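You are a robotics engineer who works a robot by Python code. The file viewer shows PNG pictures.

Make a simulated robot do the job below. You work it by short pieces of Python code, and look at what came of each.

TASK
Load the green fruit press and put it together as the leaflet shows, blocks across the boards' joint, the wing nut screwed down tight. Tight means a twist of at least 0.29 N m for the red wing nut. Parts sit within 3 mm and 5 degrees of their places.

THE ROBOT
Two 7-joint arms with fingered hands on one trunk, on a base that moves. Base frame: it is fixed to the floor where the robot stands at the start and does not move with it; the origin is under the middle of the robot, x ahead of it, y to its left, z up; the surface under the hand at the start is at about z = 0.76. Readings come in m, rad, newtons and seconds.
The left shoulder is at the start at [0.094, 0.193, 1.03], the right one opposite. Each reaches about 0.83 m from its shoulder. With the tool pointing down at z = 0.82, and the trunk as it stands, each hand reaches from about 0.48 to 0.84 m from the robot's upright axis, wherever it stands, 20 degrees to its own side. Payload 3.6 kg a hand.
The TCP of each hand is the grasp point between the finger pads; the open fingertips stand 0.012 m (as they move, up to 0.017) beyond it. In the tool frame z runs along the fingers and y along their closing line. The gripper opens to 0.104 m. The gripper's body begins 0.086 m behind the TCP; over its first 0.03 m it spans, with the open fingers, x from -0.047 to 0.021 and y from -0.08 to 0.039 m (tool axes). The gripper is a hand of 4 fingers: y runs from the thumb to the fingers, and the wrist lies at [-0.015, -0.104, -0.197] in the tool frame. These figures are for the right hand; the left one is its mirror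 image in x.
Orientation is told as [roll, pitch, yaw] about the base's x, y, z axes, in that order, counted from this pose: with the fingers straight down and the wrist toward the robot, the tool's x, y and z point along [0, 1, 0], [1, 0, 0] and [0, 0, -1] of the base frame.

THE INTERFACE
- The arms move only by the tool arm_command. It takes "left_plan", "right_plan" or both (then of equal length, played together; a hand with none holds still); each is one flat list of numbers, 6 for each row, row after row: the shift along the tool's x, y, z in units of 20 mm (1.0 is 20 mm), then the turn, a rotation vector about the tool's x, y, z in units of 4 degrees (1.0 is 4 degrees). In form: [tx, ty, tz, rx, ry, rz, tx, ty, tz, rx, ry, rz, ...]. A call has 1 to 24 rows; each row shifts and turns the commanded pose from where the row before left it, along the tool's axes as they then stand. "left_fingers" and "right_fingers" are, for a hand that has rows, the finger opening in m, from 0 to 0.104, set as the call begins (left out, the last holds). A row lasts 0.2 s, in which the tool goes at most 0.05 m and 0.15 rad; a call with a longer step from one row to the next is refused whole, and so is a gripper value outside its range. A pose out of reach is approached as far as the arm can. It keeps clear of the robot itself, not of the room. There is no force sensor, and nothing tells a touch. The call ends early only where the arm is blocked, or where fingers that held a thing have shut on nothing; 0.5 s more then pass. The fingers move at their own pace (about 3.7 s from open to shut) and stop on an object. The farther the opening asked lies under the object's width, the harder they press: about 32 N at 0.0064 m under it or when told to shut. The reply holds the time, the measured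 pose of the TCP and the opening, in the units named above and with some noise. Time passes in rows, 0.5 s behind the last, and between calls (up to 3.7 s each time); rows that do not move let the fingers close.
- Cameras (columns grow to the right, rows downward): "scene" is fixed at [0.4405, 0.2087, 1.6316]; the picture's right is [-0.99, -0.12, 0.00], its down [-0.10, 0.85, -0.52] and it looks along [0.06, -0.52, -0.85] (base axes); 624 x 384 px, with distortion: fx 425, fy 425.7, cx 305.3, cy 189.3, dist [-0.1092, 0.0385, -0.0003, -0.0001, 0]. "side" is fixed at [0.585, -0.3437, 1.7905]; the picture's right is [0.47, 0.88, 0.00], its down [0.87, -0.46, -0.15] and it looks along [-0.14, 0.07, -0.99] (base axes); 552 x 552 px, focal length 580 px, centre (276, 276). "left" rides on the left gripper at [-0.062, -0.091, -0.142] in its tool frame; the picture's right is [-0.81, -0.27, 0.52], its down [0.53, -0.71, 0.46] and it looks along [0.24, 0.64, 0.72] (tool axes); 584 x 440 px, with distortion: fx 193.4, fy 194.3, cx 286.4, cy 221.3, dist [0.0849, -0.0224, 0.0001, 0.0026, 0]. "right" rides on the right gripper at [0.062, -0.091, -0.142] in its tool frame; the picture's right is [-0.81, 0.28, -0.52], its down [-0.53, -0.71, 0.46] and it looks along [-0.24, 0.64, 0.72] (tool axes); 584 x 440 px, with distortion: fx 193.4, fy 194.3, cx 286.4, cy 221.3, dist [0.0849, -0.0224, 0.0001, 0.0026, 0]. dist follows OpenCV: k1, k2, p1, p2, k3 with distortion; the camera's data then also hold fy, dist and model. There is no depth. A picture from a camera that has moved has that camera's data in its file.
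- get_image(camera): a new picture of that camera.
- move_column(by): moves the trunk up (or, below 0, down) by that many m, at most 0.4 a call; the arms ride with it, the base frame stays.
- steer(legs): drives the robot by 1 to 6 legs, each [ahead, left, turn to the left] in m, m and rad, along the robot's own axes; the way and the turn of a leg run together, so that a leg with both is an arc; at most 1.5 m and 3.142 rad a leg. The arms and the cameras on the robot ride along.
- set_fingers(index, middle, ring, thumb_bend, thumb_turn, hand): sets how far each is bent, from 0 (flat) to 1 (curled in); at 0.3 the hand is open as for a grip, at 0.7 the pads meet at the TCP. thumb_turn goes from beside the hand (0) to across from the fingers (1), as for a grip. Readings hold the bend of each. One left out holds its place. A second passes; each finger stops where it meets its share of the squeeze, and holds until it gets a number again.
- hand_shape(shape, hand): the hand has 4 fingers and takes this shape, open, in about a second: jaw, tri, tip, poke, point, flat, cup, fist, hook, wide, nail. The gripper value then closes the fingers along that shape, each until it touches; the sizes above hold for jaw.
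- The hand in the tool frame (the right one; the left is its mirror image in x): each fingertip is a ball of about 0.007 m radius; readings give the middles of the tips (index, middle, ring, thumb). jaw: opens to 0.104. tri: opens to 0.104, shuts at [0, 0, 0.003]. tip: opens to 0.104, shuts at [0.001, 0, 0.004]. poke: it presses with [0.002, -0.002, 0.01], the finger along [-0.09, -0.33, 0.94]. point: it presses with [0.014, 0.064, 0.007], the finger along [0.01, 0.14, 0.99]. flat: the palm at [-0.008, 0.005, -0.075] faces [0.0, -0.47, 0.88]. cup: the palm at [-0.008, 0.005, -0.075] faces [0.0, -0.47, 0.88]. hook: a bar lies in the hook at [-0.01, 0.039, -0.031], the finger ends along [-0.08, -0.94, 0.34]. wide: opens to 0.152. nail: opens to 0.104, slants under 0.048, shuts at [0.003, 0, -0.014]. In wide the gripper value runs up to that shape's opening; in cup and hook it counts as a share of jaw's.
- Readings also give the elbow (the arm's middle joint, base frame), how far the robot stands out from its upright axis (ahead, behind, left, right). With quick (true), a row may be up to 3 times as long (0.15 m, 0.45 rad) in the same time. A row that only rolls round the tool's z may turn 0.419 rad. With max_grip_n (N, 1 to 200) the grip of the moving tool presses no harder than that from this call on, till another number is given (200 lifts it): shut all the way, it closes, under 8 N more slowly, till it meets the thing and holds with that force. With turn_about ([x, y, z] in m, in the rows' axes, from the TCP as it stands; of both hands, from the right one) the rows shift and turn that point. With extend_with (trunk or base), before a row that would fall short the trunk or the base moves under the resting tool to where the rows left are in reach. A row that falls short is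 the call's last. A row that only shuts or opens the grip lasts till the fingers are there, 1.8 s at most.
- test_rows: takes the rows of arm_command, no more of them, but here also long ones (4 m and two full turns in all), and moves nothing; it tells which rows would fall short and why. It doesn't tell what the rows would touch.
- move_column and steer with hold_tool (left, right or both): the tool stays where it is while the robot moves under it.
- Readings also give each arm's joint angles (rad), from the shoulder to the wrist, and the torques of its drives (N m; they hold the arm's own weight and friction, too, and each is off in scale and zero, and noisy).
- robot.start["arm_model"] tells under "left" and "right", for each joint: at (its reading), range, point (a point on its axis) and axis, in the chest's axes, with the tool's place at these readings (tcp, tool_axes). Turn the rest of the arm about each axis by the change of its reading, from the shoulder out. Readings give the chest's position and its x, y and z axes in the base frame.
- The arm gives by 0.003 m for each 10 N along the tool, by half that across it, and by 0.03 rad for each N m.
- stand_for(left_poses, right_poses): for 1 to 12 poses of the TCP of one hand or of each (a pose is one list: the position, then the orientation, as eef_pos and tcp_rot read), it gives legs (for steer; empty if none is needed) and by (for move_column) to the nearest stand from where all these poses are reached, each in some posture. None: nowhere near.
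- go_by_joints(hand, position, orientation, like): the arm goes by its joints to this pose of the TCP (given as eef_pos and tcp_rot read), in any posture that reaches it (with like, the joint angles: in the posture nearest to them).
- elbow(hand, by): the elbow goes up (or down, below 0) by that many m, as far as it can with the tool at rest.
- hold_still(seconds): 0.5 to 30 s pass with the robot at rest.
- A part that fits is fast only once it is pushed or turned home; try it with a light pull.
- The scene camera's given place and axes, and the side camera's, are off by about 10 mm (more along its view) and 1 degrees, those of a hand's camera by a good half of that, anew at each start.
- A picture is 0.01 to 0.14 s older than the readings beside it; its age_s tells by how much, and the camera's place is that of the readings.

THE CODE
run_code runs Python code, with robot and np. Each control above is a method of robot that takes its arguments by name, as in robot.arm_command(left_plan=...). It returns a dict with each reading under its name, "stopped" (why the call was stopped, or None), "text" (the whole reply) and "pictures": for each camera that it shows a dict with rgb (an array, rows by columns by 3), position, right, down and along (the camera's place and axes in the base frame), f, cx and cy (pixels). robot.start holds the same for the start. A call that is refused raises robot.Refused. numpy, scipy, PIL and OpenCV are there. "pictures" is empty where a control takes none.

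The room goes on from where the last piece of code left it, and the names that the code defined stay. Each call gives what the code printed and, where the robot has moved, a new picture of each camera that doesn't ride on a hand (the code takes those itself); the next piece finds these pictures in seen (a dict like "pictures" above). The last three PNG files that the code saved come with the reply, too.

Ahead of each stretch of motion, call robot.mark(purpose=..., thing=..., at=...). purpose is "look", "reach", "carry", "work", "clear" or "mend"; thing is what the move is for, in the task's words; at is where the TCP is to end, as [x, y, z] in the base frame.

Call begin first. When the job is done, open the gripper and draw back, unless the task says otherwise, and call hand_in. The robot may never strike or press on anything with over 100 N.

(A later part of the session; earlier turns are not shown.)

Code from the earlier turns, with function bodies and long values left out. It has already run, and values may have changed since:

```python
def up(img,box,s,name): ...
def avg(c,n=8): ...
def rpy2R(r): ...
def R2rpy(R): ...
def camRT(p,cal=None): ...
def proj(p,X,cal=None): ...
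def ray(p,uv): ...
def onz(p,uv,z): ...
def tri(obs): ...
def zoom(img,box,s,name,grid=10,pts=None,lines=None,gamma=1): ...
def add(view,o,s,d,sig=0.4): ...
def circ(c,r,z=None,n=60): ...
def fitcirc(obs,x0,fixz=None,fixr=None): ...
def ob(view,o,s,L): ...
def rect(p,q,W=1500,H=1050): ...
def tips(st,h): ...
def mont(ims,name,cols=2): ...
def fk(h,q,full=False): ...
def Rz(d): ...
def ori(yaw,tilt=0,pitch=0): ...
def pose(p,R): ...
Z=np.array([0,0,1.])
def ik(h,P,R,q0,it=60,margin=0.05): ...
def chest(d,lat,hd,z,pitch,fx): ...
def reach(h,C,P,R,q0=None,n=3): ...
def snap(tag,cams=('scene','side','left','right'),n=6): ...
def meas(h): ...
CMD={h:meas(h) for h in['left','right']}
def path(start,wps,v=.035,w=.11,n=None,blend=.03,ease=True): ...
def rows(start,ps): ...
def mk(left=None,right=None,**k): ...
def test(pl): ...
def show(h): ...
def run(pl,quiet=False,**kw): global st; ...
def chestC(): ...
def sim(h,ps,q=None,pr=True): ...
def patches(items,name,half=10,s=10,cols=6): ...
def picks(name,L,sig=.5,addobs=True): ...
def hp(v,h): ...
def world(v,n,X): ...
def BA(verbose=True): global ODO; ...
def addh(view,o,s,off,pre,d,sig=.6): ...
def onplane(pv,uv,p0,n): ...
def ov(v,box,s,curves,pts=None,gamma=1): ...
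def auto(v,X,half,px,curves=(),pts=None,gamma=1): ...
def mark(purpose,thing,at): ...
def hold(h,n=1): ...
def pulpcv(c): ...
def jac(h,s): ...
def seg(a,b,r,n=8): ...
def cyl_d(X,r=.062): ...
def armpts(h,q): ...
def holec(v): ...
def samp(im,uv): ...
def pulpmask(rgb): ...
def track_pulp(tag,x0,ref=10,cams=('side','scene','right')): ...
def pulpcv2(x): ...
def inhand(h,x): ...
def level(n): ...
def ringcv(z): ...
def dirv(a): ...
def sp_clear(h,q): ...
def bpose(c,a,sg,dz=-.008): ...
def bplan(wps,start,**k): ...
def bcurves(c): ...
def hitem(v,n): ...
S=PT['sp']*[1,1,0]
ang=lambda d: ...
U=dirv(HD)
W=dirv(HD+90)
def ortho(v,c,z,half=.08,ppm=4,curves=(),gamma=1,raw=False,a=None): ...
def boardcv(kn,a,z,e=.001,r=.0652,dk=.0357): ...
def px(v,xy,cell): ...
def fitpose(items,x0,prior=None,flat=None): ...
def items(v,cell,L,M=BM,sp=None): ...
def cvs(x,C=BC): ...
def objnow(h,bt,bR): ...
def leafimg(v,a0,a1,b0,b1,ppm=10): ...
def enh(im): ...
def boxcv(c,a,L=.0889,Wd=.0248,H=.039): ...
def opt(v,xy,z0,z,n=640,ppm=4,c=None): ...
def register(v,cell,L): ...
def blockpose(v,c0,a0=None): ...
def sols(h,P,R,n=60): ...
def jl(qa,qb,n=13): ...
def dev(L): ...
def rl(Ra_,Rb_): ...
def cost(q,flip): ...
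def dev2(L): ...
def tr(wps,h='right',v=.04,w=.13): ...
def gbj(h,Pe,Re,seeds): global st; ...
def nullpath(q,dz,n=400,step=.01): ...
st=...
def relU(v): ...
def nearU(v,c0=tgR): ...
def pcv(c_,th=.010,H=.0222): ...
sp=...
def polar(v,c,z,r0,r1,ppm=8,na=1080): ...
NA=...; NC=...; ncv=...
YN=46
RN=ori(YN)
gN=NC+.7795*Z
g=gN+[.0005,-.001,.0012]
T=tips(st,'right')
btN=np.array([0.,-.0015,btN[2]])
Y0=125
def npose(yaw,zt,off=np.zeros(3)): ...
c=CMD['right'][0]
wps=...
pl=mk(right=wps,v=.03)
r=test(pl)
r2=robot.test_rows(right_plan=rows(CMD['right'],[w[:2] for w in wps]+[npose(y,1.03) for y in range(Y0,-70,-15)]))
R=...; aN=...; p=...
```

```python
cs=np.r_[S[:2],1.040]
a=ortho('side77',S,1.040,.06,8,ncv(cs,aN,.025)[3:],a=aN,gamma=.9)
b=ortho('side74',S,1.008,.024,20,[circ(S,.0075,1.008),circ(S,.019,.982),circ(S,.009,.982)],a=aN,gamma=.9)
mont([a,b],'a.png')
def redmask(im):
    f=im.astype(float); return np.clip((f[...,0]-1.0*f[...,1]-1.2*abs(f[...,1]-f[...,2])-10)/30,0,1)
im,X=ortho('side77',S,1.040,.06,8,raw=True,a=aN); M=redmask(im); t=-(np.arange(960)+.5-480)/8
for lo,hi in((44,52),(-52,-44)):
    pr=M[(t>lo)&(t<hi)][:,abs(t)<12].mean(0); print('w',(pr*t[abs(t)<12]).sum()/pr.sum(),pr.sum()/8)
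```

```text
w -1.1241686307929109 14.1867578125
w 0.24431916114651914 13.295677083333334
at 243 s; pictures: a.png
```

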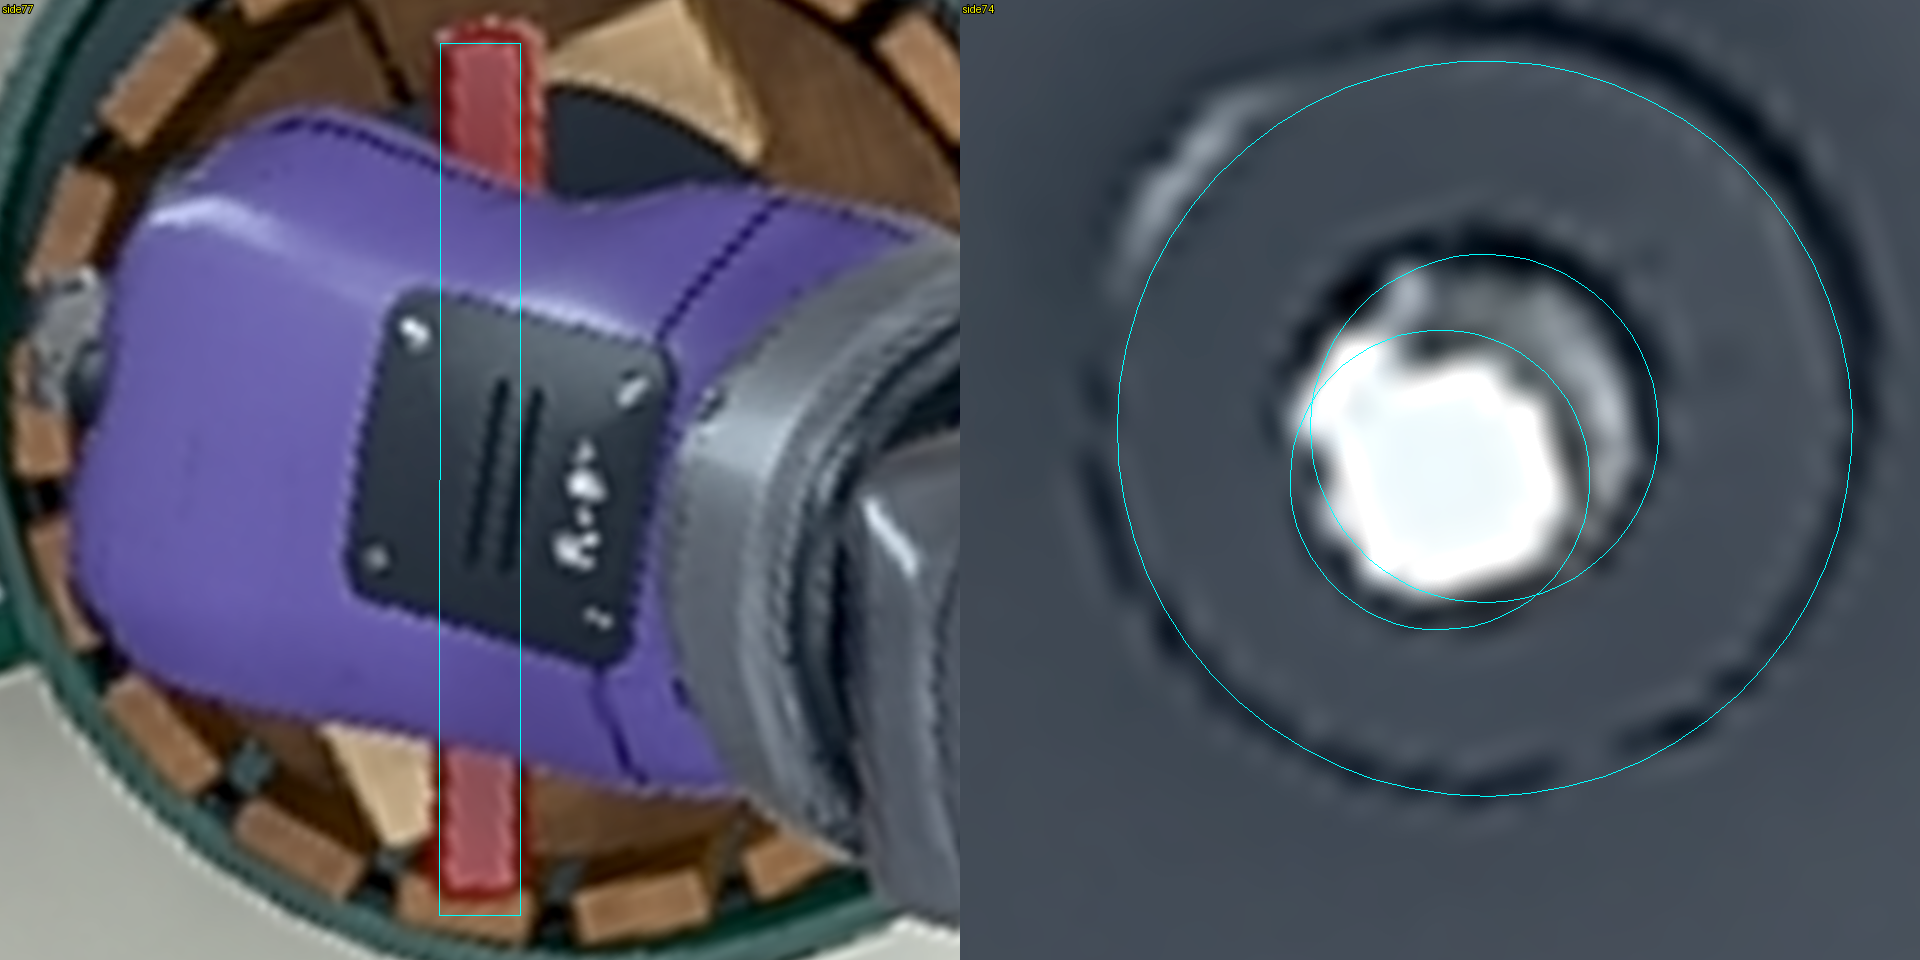

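```python
off=-.0011*dirv(45)
tau0=np.array(st['right_joint torques'])
run({'right':[npose(Y0,z,off) for z in (1.039,1.036,1.033,1.0305)]})
snap(78)
p,R=meas('right'); c_=p+R@btN; print(c_-S)
def nv(tag,a,zt,name='a.png'):
    cs=np.r_[S[:2],zt]
    mont([auto(v+str(tag),S+1.015*Z,.07,600,ncv(cs,a,.025)+[circ(S,.019,.982)],None,.7) for v in ('right','left','side','scene')],name)
nv(78,aN,c_[2])
```

```text
t 243.9 chest [0.1251, -0.2333, 1.1942]
right pos [ 0.4812 -0.3479  1.0239] err mm [ 0.7  0.7 -0.5] rot err deg [ 0.   -0.21 -0.21] w 0.0248 bend [0.6, 0.61, 1.0, 0.57, 1.0]
   tips [[0.0082, 0.0195, 0.004], [-0.0088, 0.0181, 0.0043], [-0.025, -0.0036, -0.0644], [-0.0001, -0.0231, 0.0034]]
   q [1.894, 0.349, -1.244, 1.508, 2.053, -1.686, -1.283] tau [16.32, 0.27, 8.36, -0.56, 0.87, 0.45, -0.11] elbow [0.3327, -0.5971, 1.1516]
[-0.0001 -0.0001  1.03  ]
right78 origin [200 186] scale 4.1096
left78 origin [241  51] scale 5.7692
side78 origin [179 249] scale 5.7692
scene78 origin [279  79] scale 8.3333
at 244 s; pictures: scene, side, a.png
```

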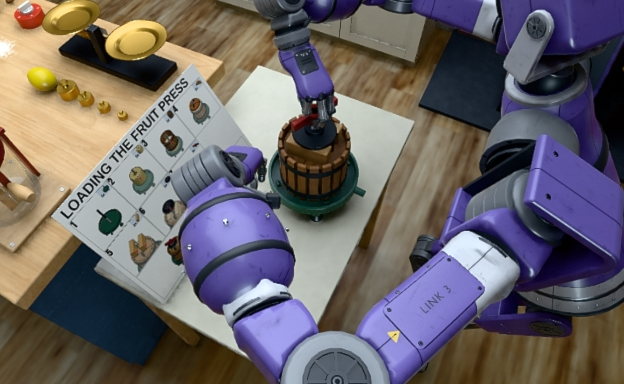

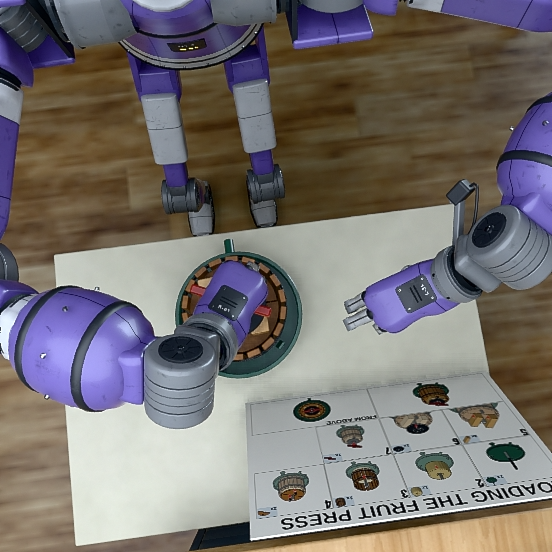

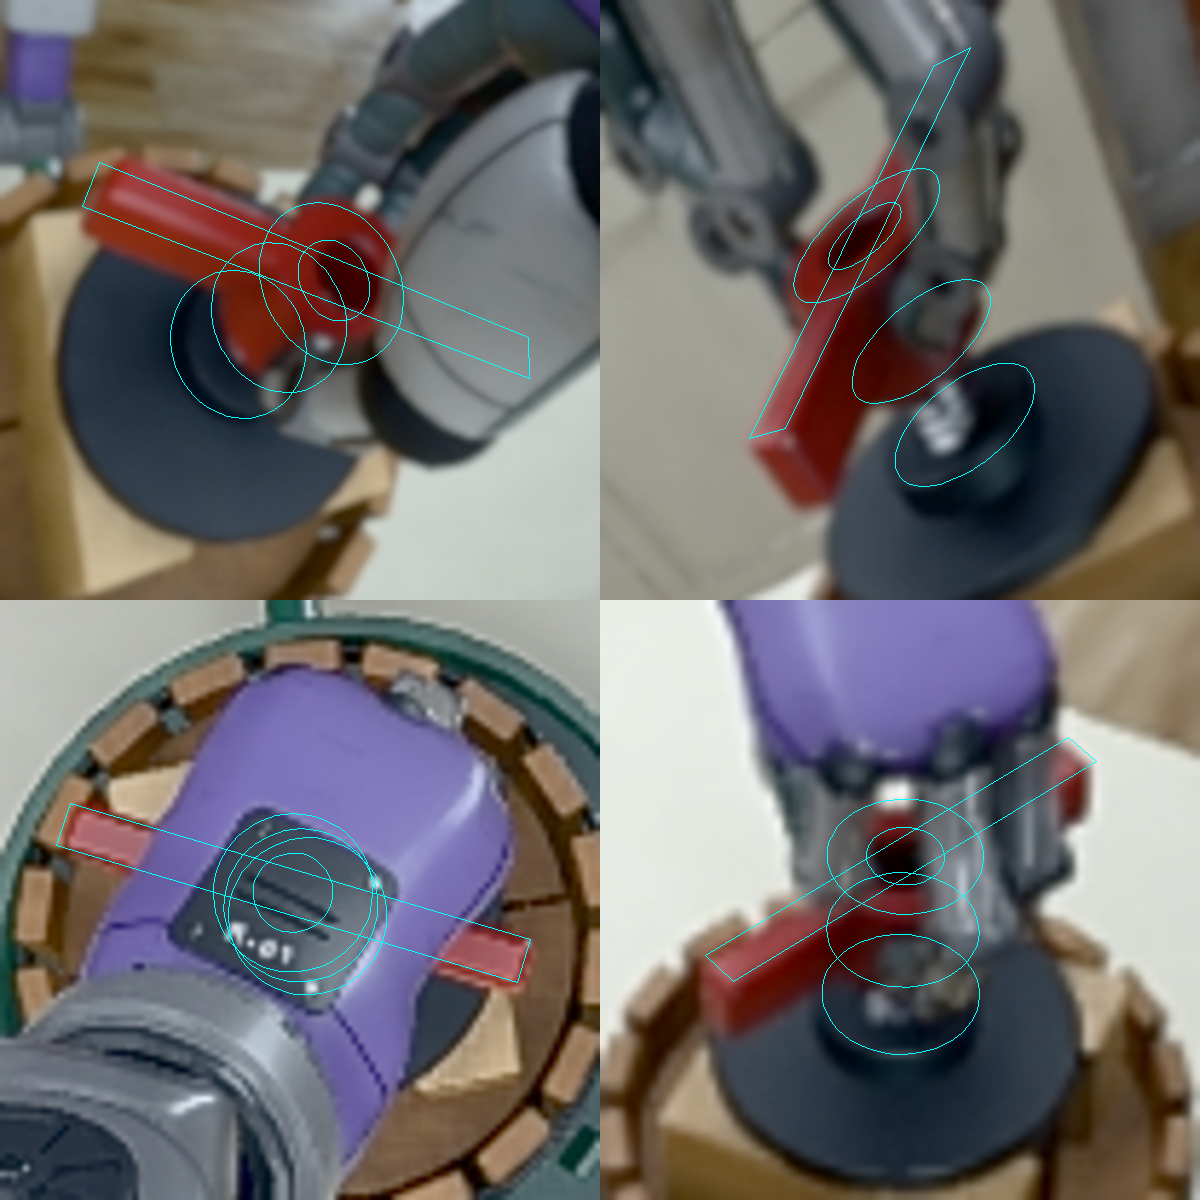

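```python
SIG=np.array([.7,.8,.6,.4,.12,.12,.08])
def force(tau_ref,h='right',s=None,full=False):
    s=st if s is None else s
    J=jac(h,s); dt=np.array(s[h+'_joint torques'])-tau_ref
    A=-J[[0,1,2,5] if full else [0,1,2]].T/SIG[:,None]
    return np.linalg.lstsq(A,dt/SIG,rcond=None)[0]
tau0=(tau0+np.array(st['right_joint torques']))/2
off=-.0016*dirv(45); zn=1.0305
for k in range(4):
    zn-=.003
    run({'right':[npose(Y0,zn+.001,off),npose(Y0,zn,off)]},quiet=True)
    e=(meas('right')[0]-CMD['right'][0])*1e3; F=force(tau0); print(zn,e.round(1),F.round(1),st['right_joint torques'])
    if F[2]>2.5 or e[2]>1.5: break
snap(79); p,R=meas('right'); c_=p+R@btN; print(c_-S); nv(79,aN,c_[2])
```

```text
1.0275 [-0.1  1.1  2.2] [0.4 0.2 5. ] [14.98, -0.7, 6.66, -0.71, 0.42, 0.19, -0.14]
[-0.0013 -0.0001  1.0297]
right79 origin [203 184] scale 4.0541
left79 origin [241  51] scale 5.7692
side79 origin [179 249] scale 5.7692
scene79 origin [279  79] scale 8.3333
at 245 s; pictures: scene, side, a.png
```

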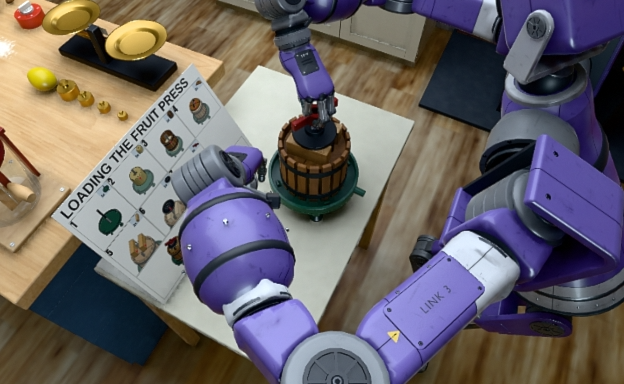

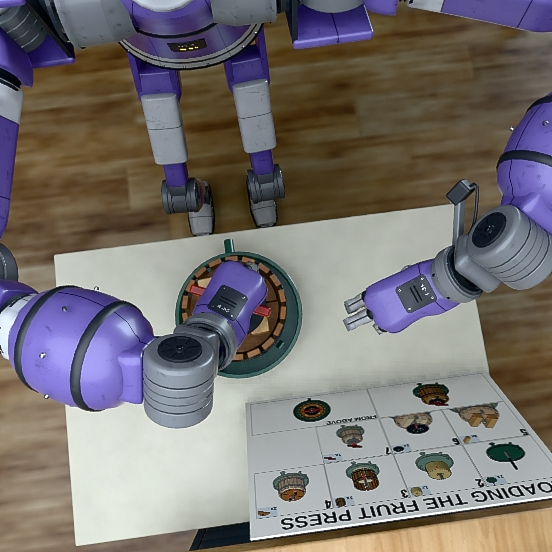

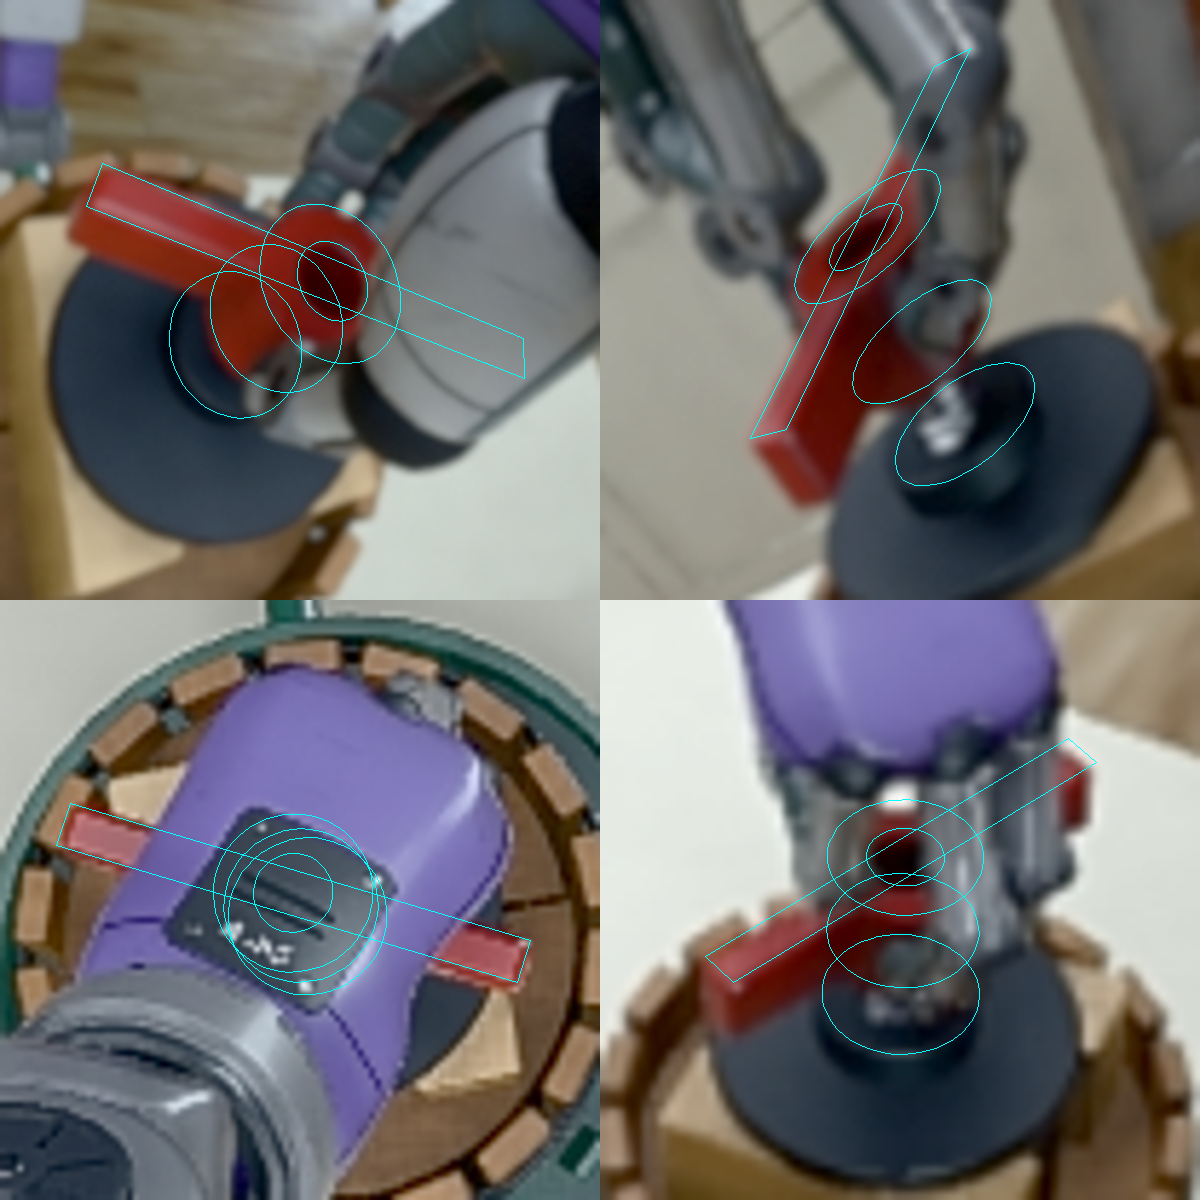

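```python
mark('work','wing nut',npose(45,1.027,off)[0])
ys=[120,110,98,86,74,62,52,45]
run({'right':[npose(y,zn-.0035*(Y0-y)/360,off) for y in ys]})
snap(80); p,R=meas('right'); c_=p+R@btN; print(c_-S); nv(80,aN-80,c_[2])
```

```text
t 246.6 chest [0.1242, -0.2323, 1.1964]
right pos [ 0.4829 -0.3481  1.0218] err mm [0.9 1.  1.2] rot err deg [ 0.08 -0.08  0.09] w 0.0248 bend [0.61, 0.62, 1.0, 0.58, 1.0]
   tips [[0.0081, 0.018, 0.0042], [-0.0088, 0.0181, 0.0043], [-0.025, -0.0036, -0.0644], [-0.0015, -0.024, 0.003]]
   q [1.939, 0.674, -1.351, 2.119, 1.389, -1.129, 0.333] tau [12.28, -0.33, 7.19, -0.93, 0.0, 0.79, -0.05] elbow [0.2621, -0.6686, 1.1686]
[-0.0003 -0.0001  1.0279]
right80 origin [202 185] scale 4.0541
left80 origin [240  52] scale 5.7692
side80 origin [179 249] scale 5.7692
scene80 origin [279  79] scale 8.3333
at 247 s; pictures: scene, side, a.png
```

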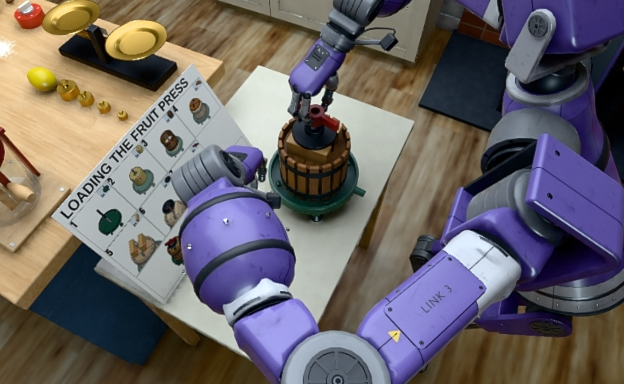

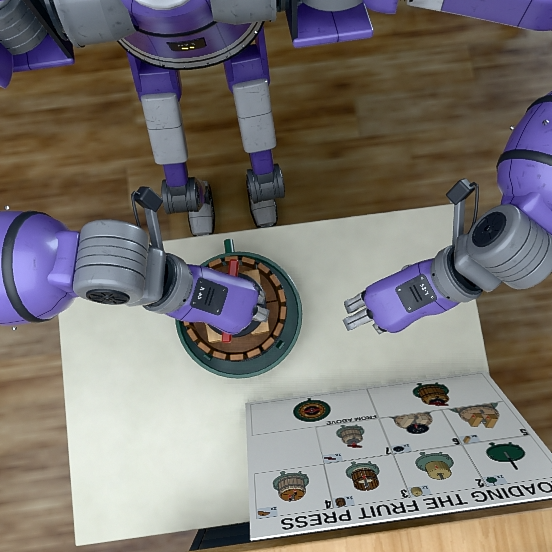

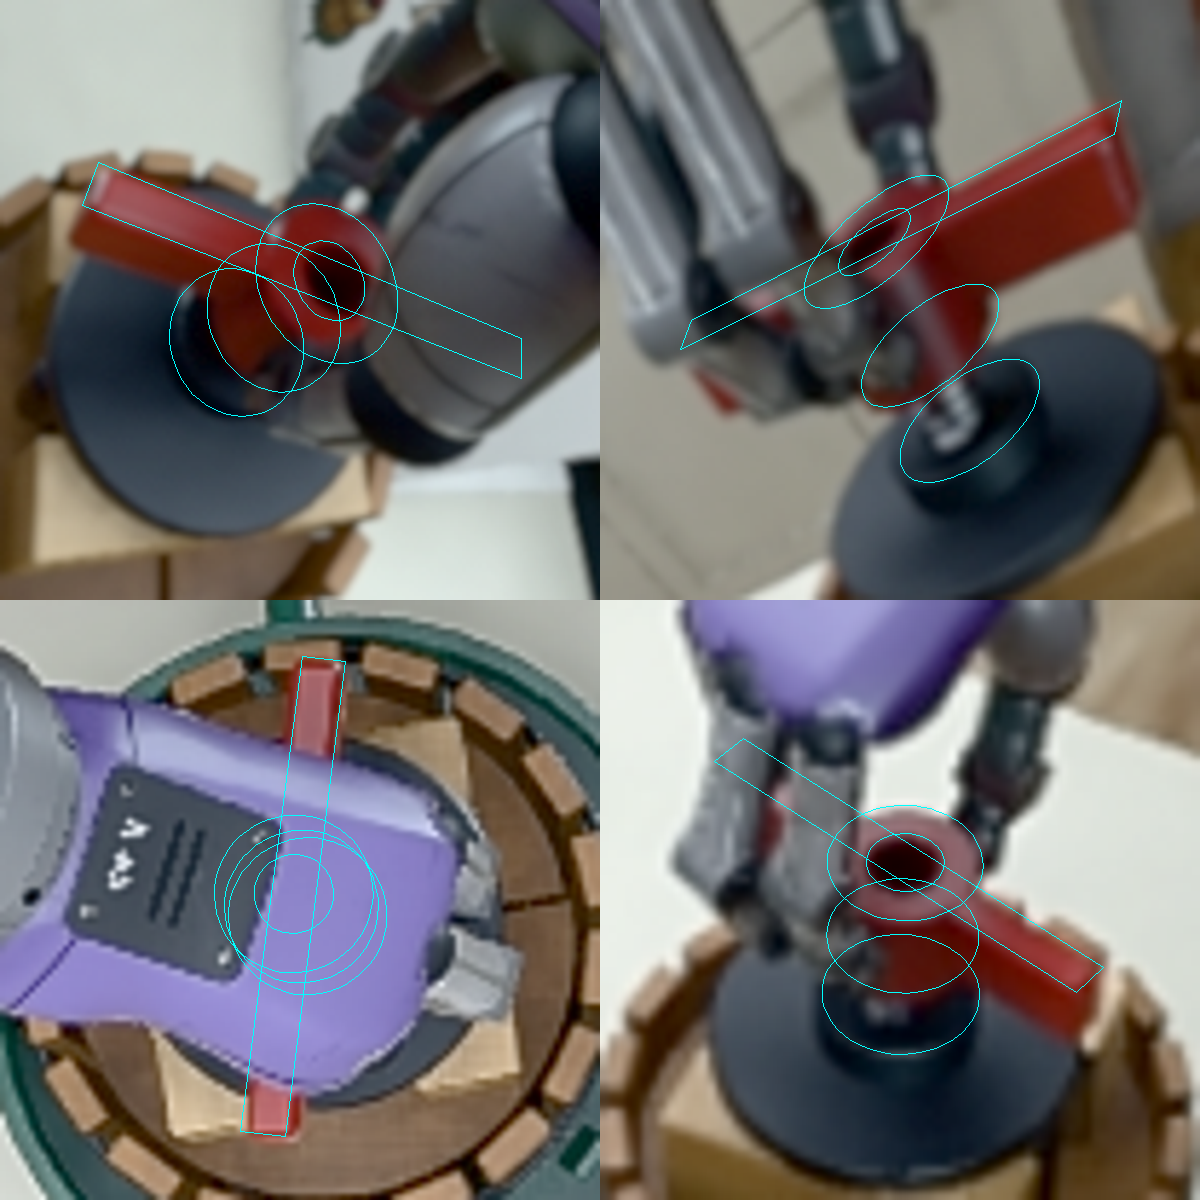

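```python
z1=zn-.0035*80/360
ys=[39,28,16,4,-8,-20,-31,-40,-45]
mark('work','wing nut',npose(-45,1.025,off)[0])
run({'right':[npose(y,z1-.007*(45-y)/360,off) for y in ys]})
snap(81); p,R=meas('right'); c_=p+R@btN; print(c_-S); nv(81,aN-170,c_[2])
tau1=np.array(st['right_joint torques']); z81=c_[2]
run({'right':[npose(-45,z81+.001,off),npose(-45,z81+.0025,off)]})
print('pull',force(tau1))
snap(82); p,R=meas('right'); c_=p+R@btN; print(c_-S); nv(82,aN-170,z81,'b.png')
```

```text
t 248.8 chest [0.1253, -0.2329, 1.1935]
right pos [ 0.4834 -0.351   1.0214] err mm [1.4 0.2 2.5] rot err deg [ 0.    0.08 -0.21] w 0.025 bend [0.61, 0.62, 1.0, 0.58, 1.0]
   tips [[0.0081, 0.018, 0.0042], [-0.0088, 0.0181, 0.0043], [-0.025, -0.0036, -0.0644], [-0.0015, -0.024, 0.003]]
   q [2.257, 0.255, -1.651, 2.1, 1.243, -1.855, 2.227] tau [12.81, 0.12, 6.76, -2.5, -0.19, -0.13, 0.01] elbow [0.3449, -0.5689, 1.2493]
[ 0.0003 -0.0009  1.0275]
right81 origin [203 184] scale 4.0541
left81 origin [240  51] scale 5.7692
side81 origin [179 249] scale 5.7692
scene81 origin [279  79] scale 8.3333
t 249.6 chest [0.1256, -0.2324, 1.1948]
right pos [ 0.4821 -0.35    1.0228] err mm [ 0.1  1.2 -1.1] rot err deg [ 0.04  0.28 -0.03] w 0.0246 bend [0.61, 0.61, 1.0, 0.58, 1.0]
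   tips [[0.0083, 0.0193, 0.0044], [-0.0088, 0.0181, 0.0043], [-0.025, -0.0036, -0.0644], [-0.0002, -0.0239, 0.0022]]
   q [2.316, 0.246, -1.7, 2.098, 1.283, -1.801, 2.243] tau [16.37, 0.84, 10.47, -2.66, -1.12, -0.18, 0.12] elbow [0.3396, -0.5649, 1.2646]
pull [  0.2163  -2.5334 -10.8772]
[-0.001   0.0001  1.0289]
right82 origin [203 183] scale 4.0541
left82 origin [241  51] scale 5.7692
side82 origin [179 249] scale 5.7692
scene82 origin [279  79] scale 8.3333
at 250 s; pictures: scene, side, a.png, b.png
```

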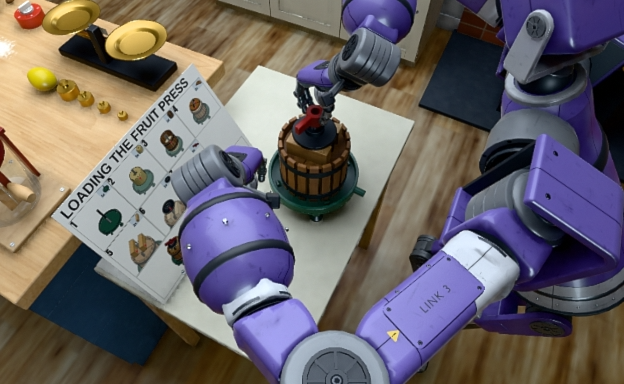

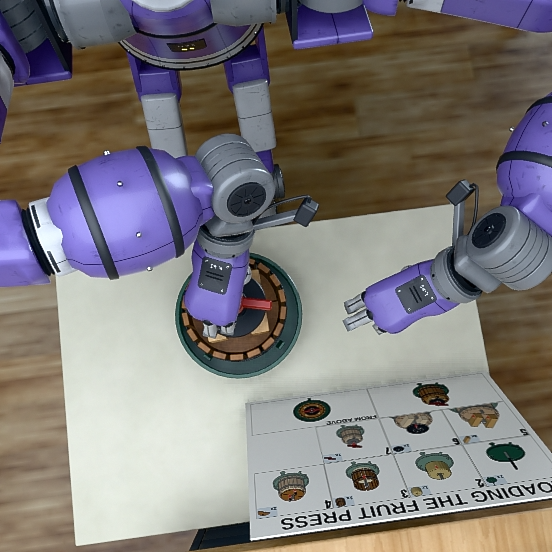

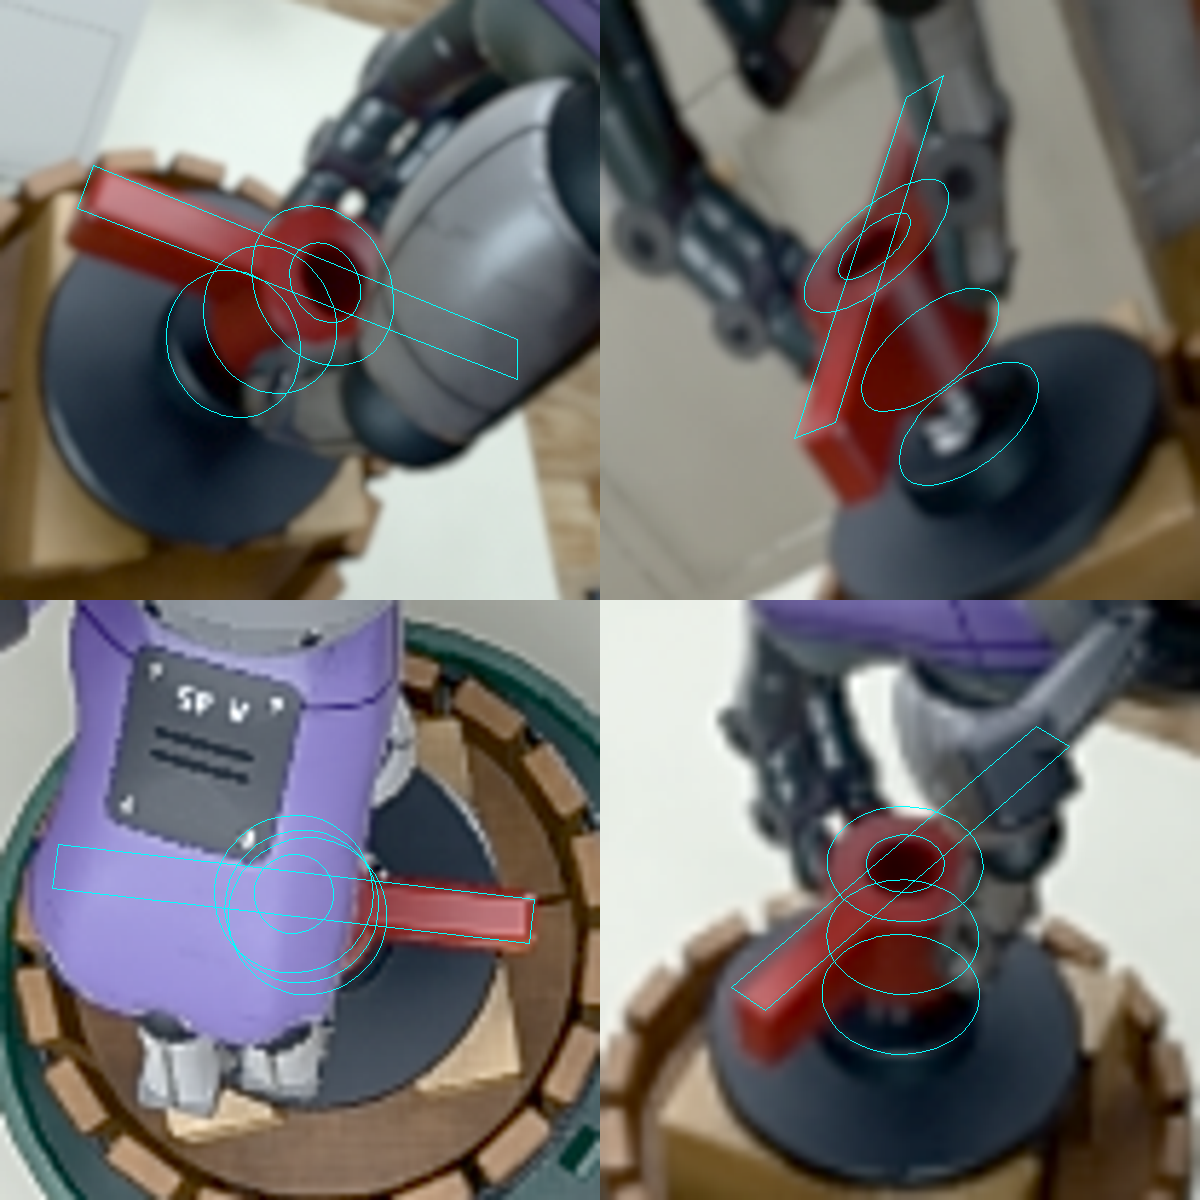

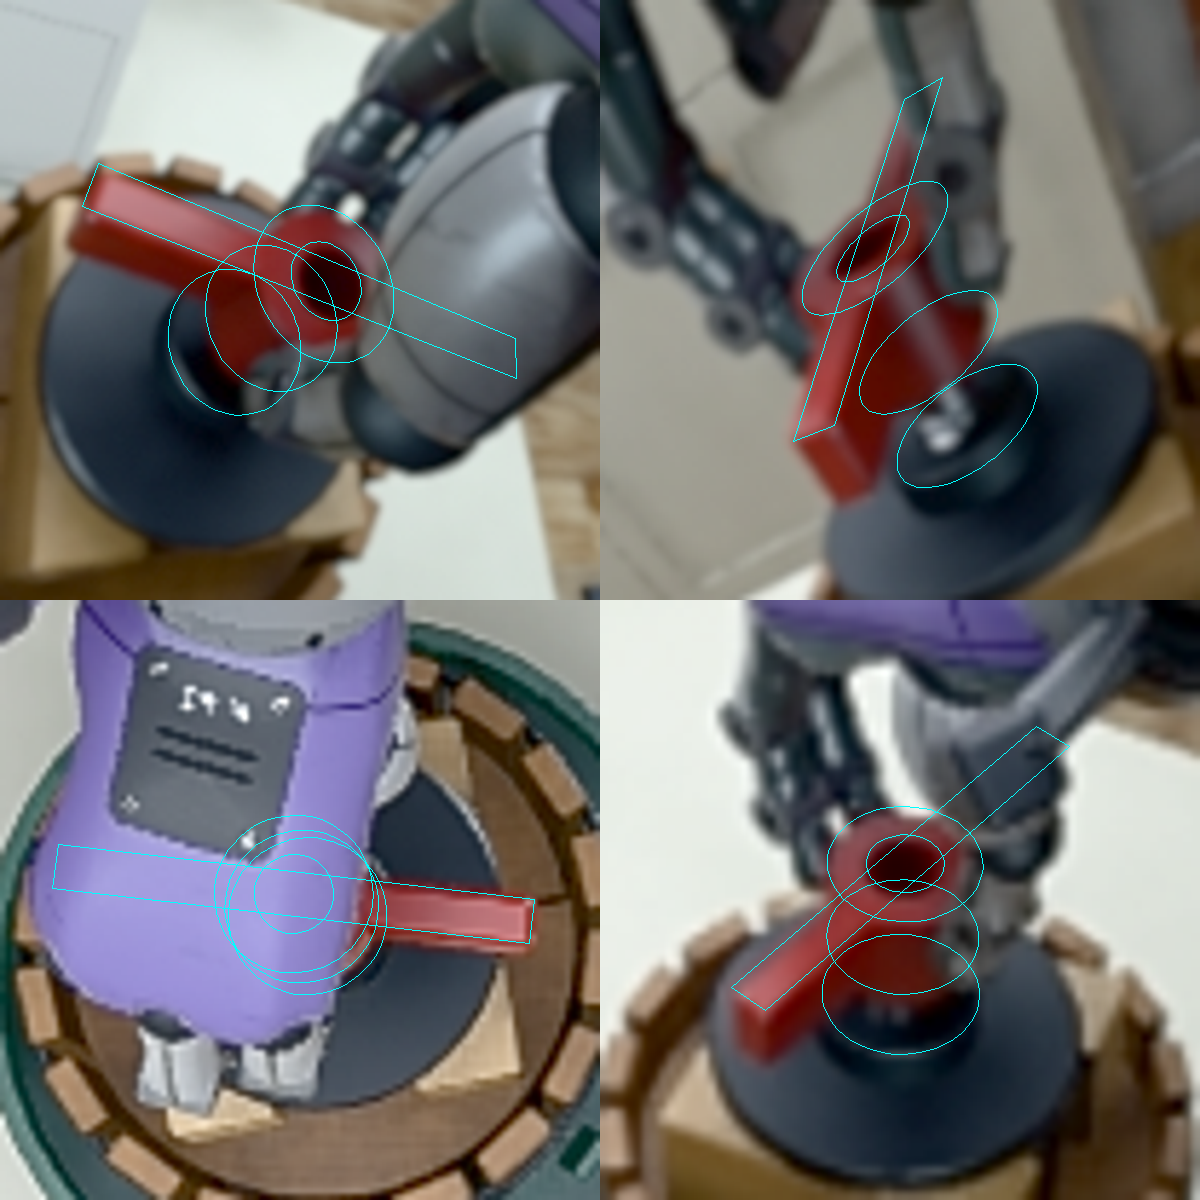

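```python
YS=-45; RS=ori(YS); aW=aN-170+180   # wing direction now
rC=.044
ph0=aW+35
mark('reach','wing nut',S+rC*dirv(ph0)+1.023*Z)
run({'right':[npose(-45,z81,off)]*5},right_fingers=.052)
T=tips(st,'right'); rr=np.linalg.norm((T-S)[:,:2],axis=1); print(rr)
if min(rr[[0,1,3]])>.028:
    c=CMD['right'][0]
    run(mk(right=[(c+.03*Z,RS,.016),(S+rC*dirv(ph0)+1.055*Z,RS,.02)]))
    st=robot.hand_shape(shape='poke',hand='right'); show('right')
    snap(83); T=tips(st,'right')
    mont([auto(v+'83',S+1.04*Z,.09,600,ncv(np.r_[S[:2],z81],aW,.025),T,.7) for v in ('right','left','side','scene')],'a.png')
```

```text
t 251.0 chest [0.1257, -0.2328, 1.1935]
right pos [ 0.4821 -0.3499  1.0228] err mm [0.1 1.3 1.4] rot err deg [ 0.12  0.2  -0.03] w 0.0516 bend [0.5, 0.5, 0.96, 0.5, 1.0]
   tips [[0.0082, 0.0333, 0.0037], [-0.0094, 0.0326, 0.0044], [-0.0249, -0.0065, -0.0569], [0.0003, -0.0341, 0.003]]
   q [2.349, 0.244, -1.726, 2.1, 1.3, -1.768, 2.251] tau [12.95, 0.99, 6.87, -2.29, -0.52, -0.36, 0.01] elbow [0.3398, -0.5655, 1.2749]
[0.0347 0.0347 0.0261 0.0335]
t 252.7 chest [0.1256, -0.2328, 1.194]
right pos [ 0.482  -0.303   1.0551] err mm [-0.1  2.1  0.1] rot err deg [-0.08  0.08 -0.15] w 0.0516 bend [0.5, 0.5, 0.95, 0.5, 1.0]
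   tips [[0.0082, 0.0333, 0.0037], [-0.0094, 0.0326, 0.0044], [-0.0244, -0.0072, -0.0562], [0.0003, -0.0341, 0.003]]
   q [2.447, 0.099, -1.682, 1.993, 1.436, -1.775, 2.276] tau [13.59, 1.85, 6.8, -3.47, -0.46, -0.39, -0.09] elbow [0.3485, -0.5207, 1.3083]
right pos [ 0.482  -0.3029  1.0551] err mm [-0.1  2.2  0.1] rot err deg [ 0.    0.08 -0.09] w 0.0001 bend [0.7, 0.9, 0.93, 1.0, 0.92]
   tips [[0.0027, 0.0039, 0.0052], [-0.0093, -0.0025, -0.0425], [-0.0249, -0.0065, -0.0517], [0.0119, 0.001, -0.0368]]
   q [2.447, 0.099, -1.682, 1.995, 1.435, -1.775, 2.276] tau [13.17, 1.97, 7.08, -2.7, -0.5, -0.29, -0.09] elbow [0.3485, -0.5207, 1.3083]
right83 origin [226 169] scale 3.75
left83 origin [210  13] scale 4.1667
side83 origin [160 230] scale 4.3478
scene83 origin [269  59] scale 6.383
at 254 s; pictures: scene, side, a.png
```

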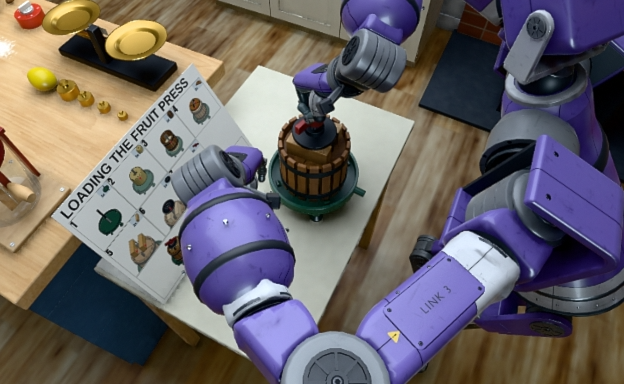

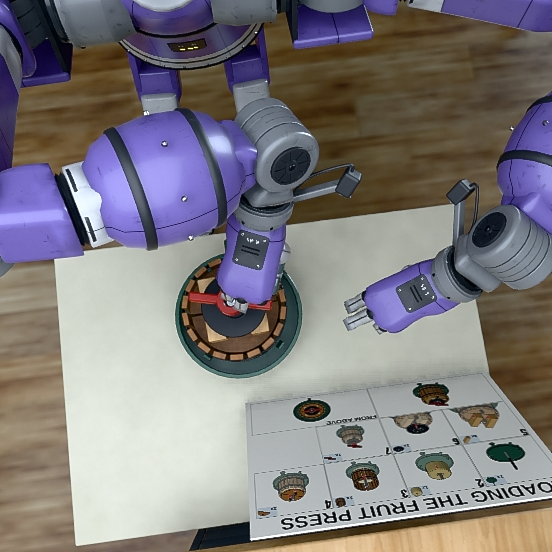

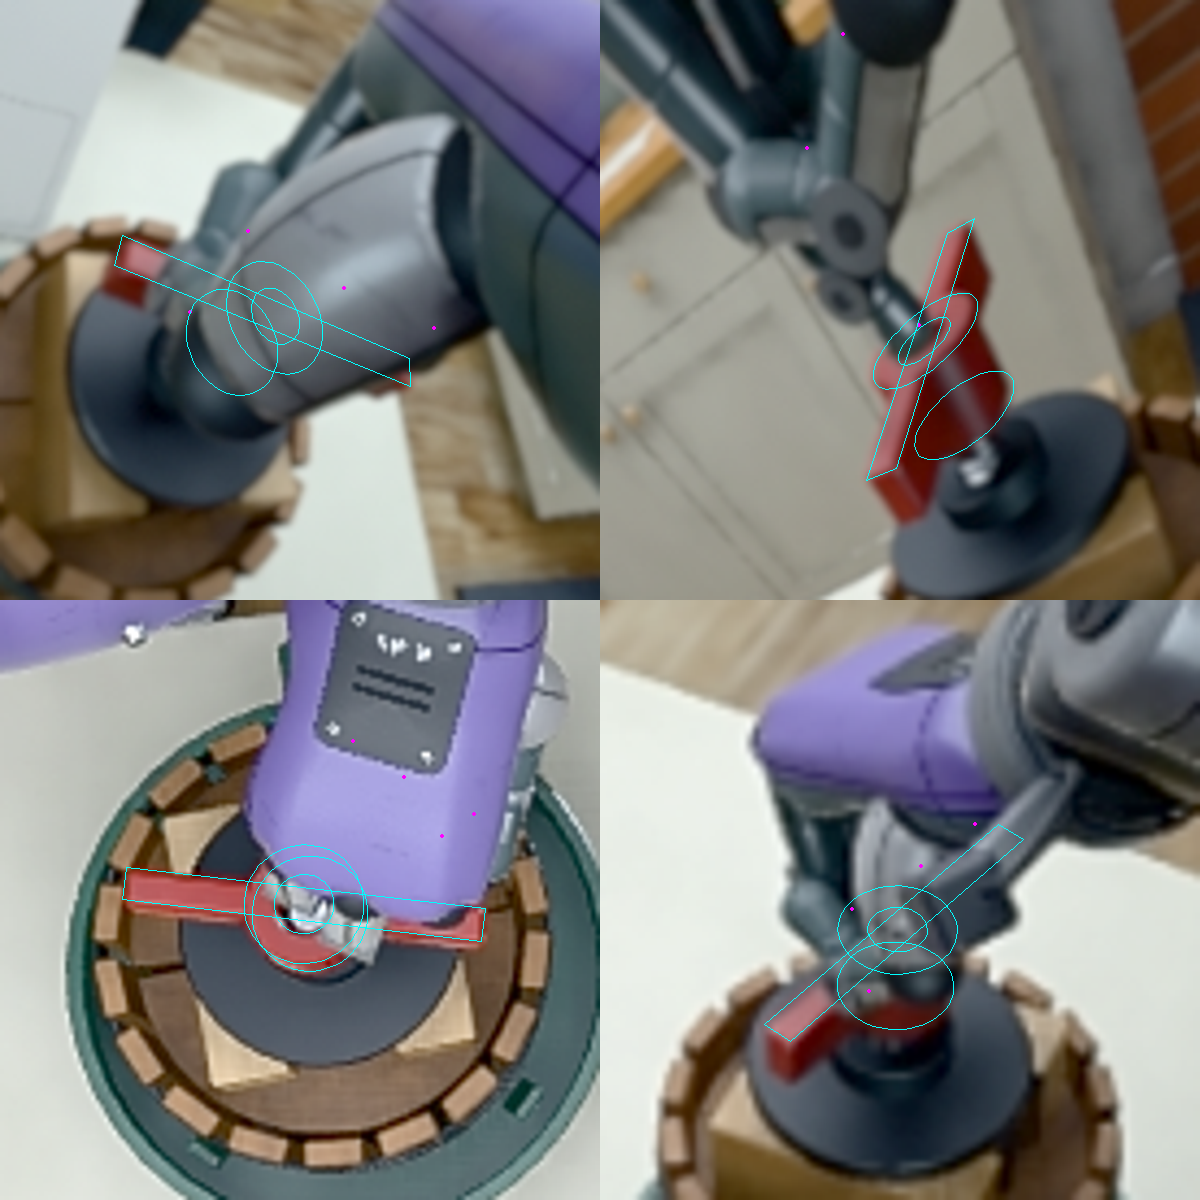

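```python
tipP=np.array([.0027,.0039,.0052]); rC=.043
def cp(ph,ztop,r=None,R=None):
    R=RS if R is None else R
    return (S+off+(r or rC)*dirv(ph)+(ztop-.0075)*Z-R@tipP,R)
def ramp(a,b,step=28,first=(8,14,20),last=(20,12,6)):
    mid=a-b-sum(first)-sum(last); n=max(0,int(np.ceil(mid/step)))
    d=np.array(list(first)+([mid/n]*n if n else [])+list(last),float); d*=(a-b)/d.sum()
    return a-np.cumsum(d)
zA=1.027; PIT=.004
phs=ramp(90,-470)
ps=path(CMD['right'],[cp(90,zA)+(.013,)])+[cp(f,zA-PIT*max(0,71-f)/360) for f in phs]
r=robot.test_rows(right_plan=rows(CMD['right'],ps[:24])); print(len(ps),r['text'])
r2=robot.test_rows(right_plan=rows(CMD['right'],[cp(f,1.003) for f in range(90,-300,-30)])); print(r2['text'])
phs=ramp(90,-470,step=34,first=(10,16,24),last=(24,14,6))
ps=[cp(90,zA+.018),cp(90,zA+.006),cp(88,zA)]+[cp(f,zA-PIT*max(0,71-f)/360,r=.0445 if 3<=i<len(phs)-2 else None) for i,f in enumerate(phs)]; print(len(ps))
if 'every row' in r['text'] and len(ps)<=24:
    mark('work','wing nut',ps[-1][0])
    run({'right':ps}); snap(84); nv(84,-470-16,zA-PIT*1.5)
```

```text
28 every row is in reach
right fingertips at the last pose, as now bent (base frame): [[0.511, -0.38, 1.016], [0.499, -0.383, 1.062], [0.484, -0.392, 1.072], [0.515, -0.371, 1.057]]
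every row is in reach
right fingertips at the last pose, as now bent (base frame): [[0.481, -0.307, 0.997], [0.469, -0.309, 1.043], [0.454, -0.318, 1.053], [0.485, -0.297, 1.038]]
23
t 259.4 chest [0.1249, -0.2323, 1.1951]
right pos [ 0.4625 -0.3889  1.0185] err mm [ 0.9  0.8 -0.2] rot err deg [ 0.    0.08 -0.09] w 0.0001 bend [0.7, 0.93, 0.95, 1.0, 1.0]
   tips [[0.0019, 0.0026, 0.0029], [-0.0088, -0.0038, -0.0471], [-0.0254, -0.0071, -0.0566], [0.0059, -0.0036, -0.041]]
   q [2.475, 0.354, -1.868, 2.229, 1.325, -1.634, 2.281] tau [11.92, -0.3, 6.5, -3.1, -0.19, -0.09, -0.06] elbow [0.3078, -0.5884, 1.3074]
right84 origin [149 161] scale 3.5714
left84 origin [241  52] scale 5.7692
side84 origin [179 249] scale 5.7692
scene84 origin [279  79] scale 8.3333
at 259 s; pictures: scene, side, a.png
```

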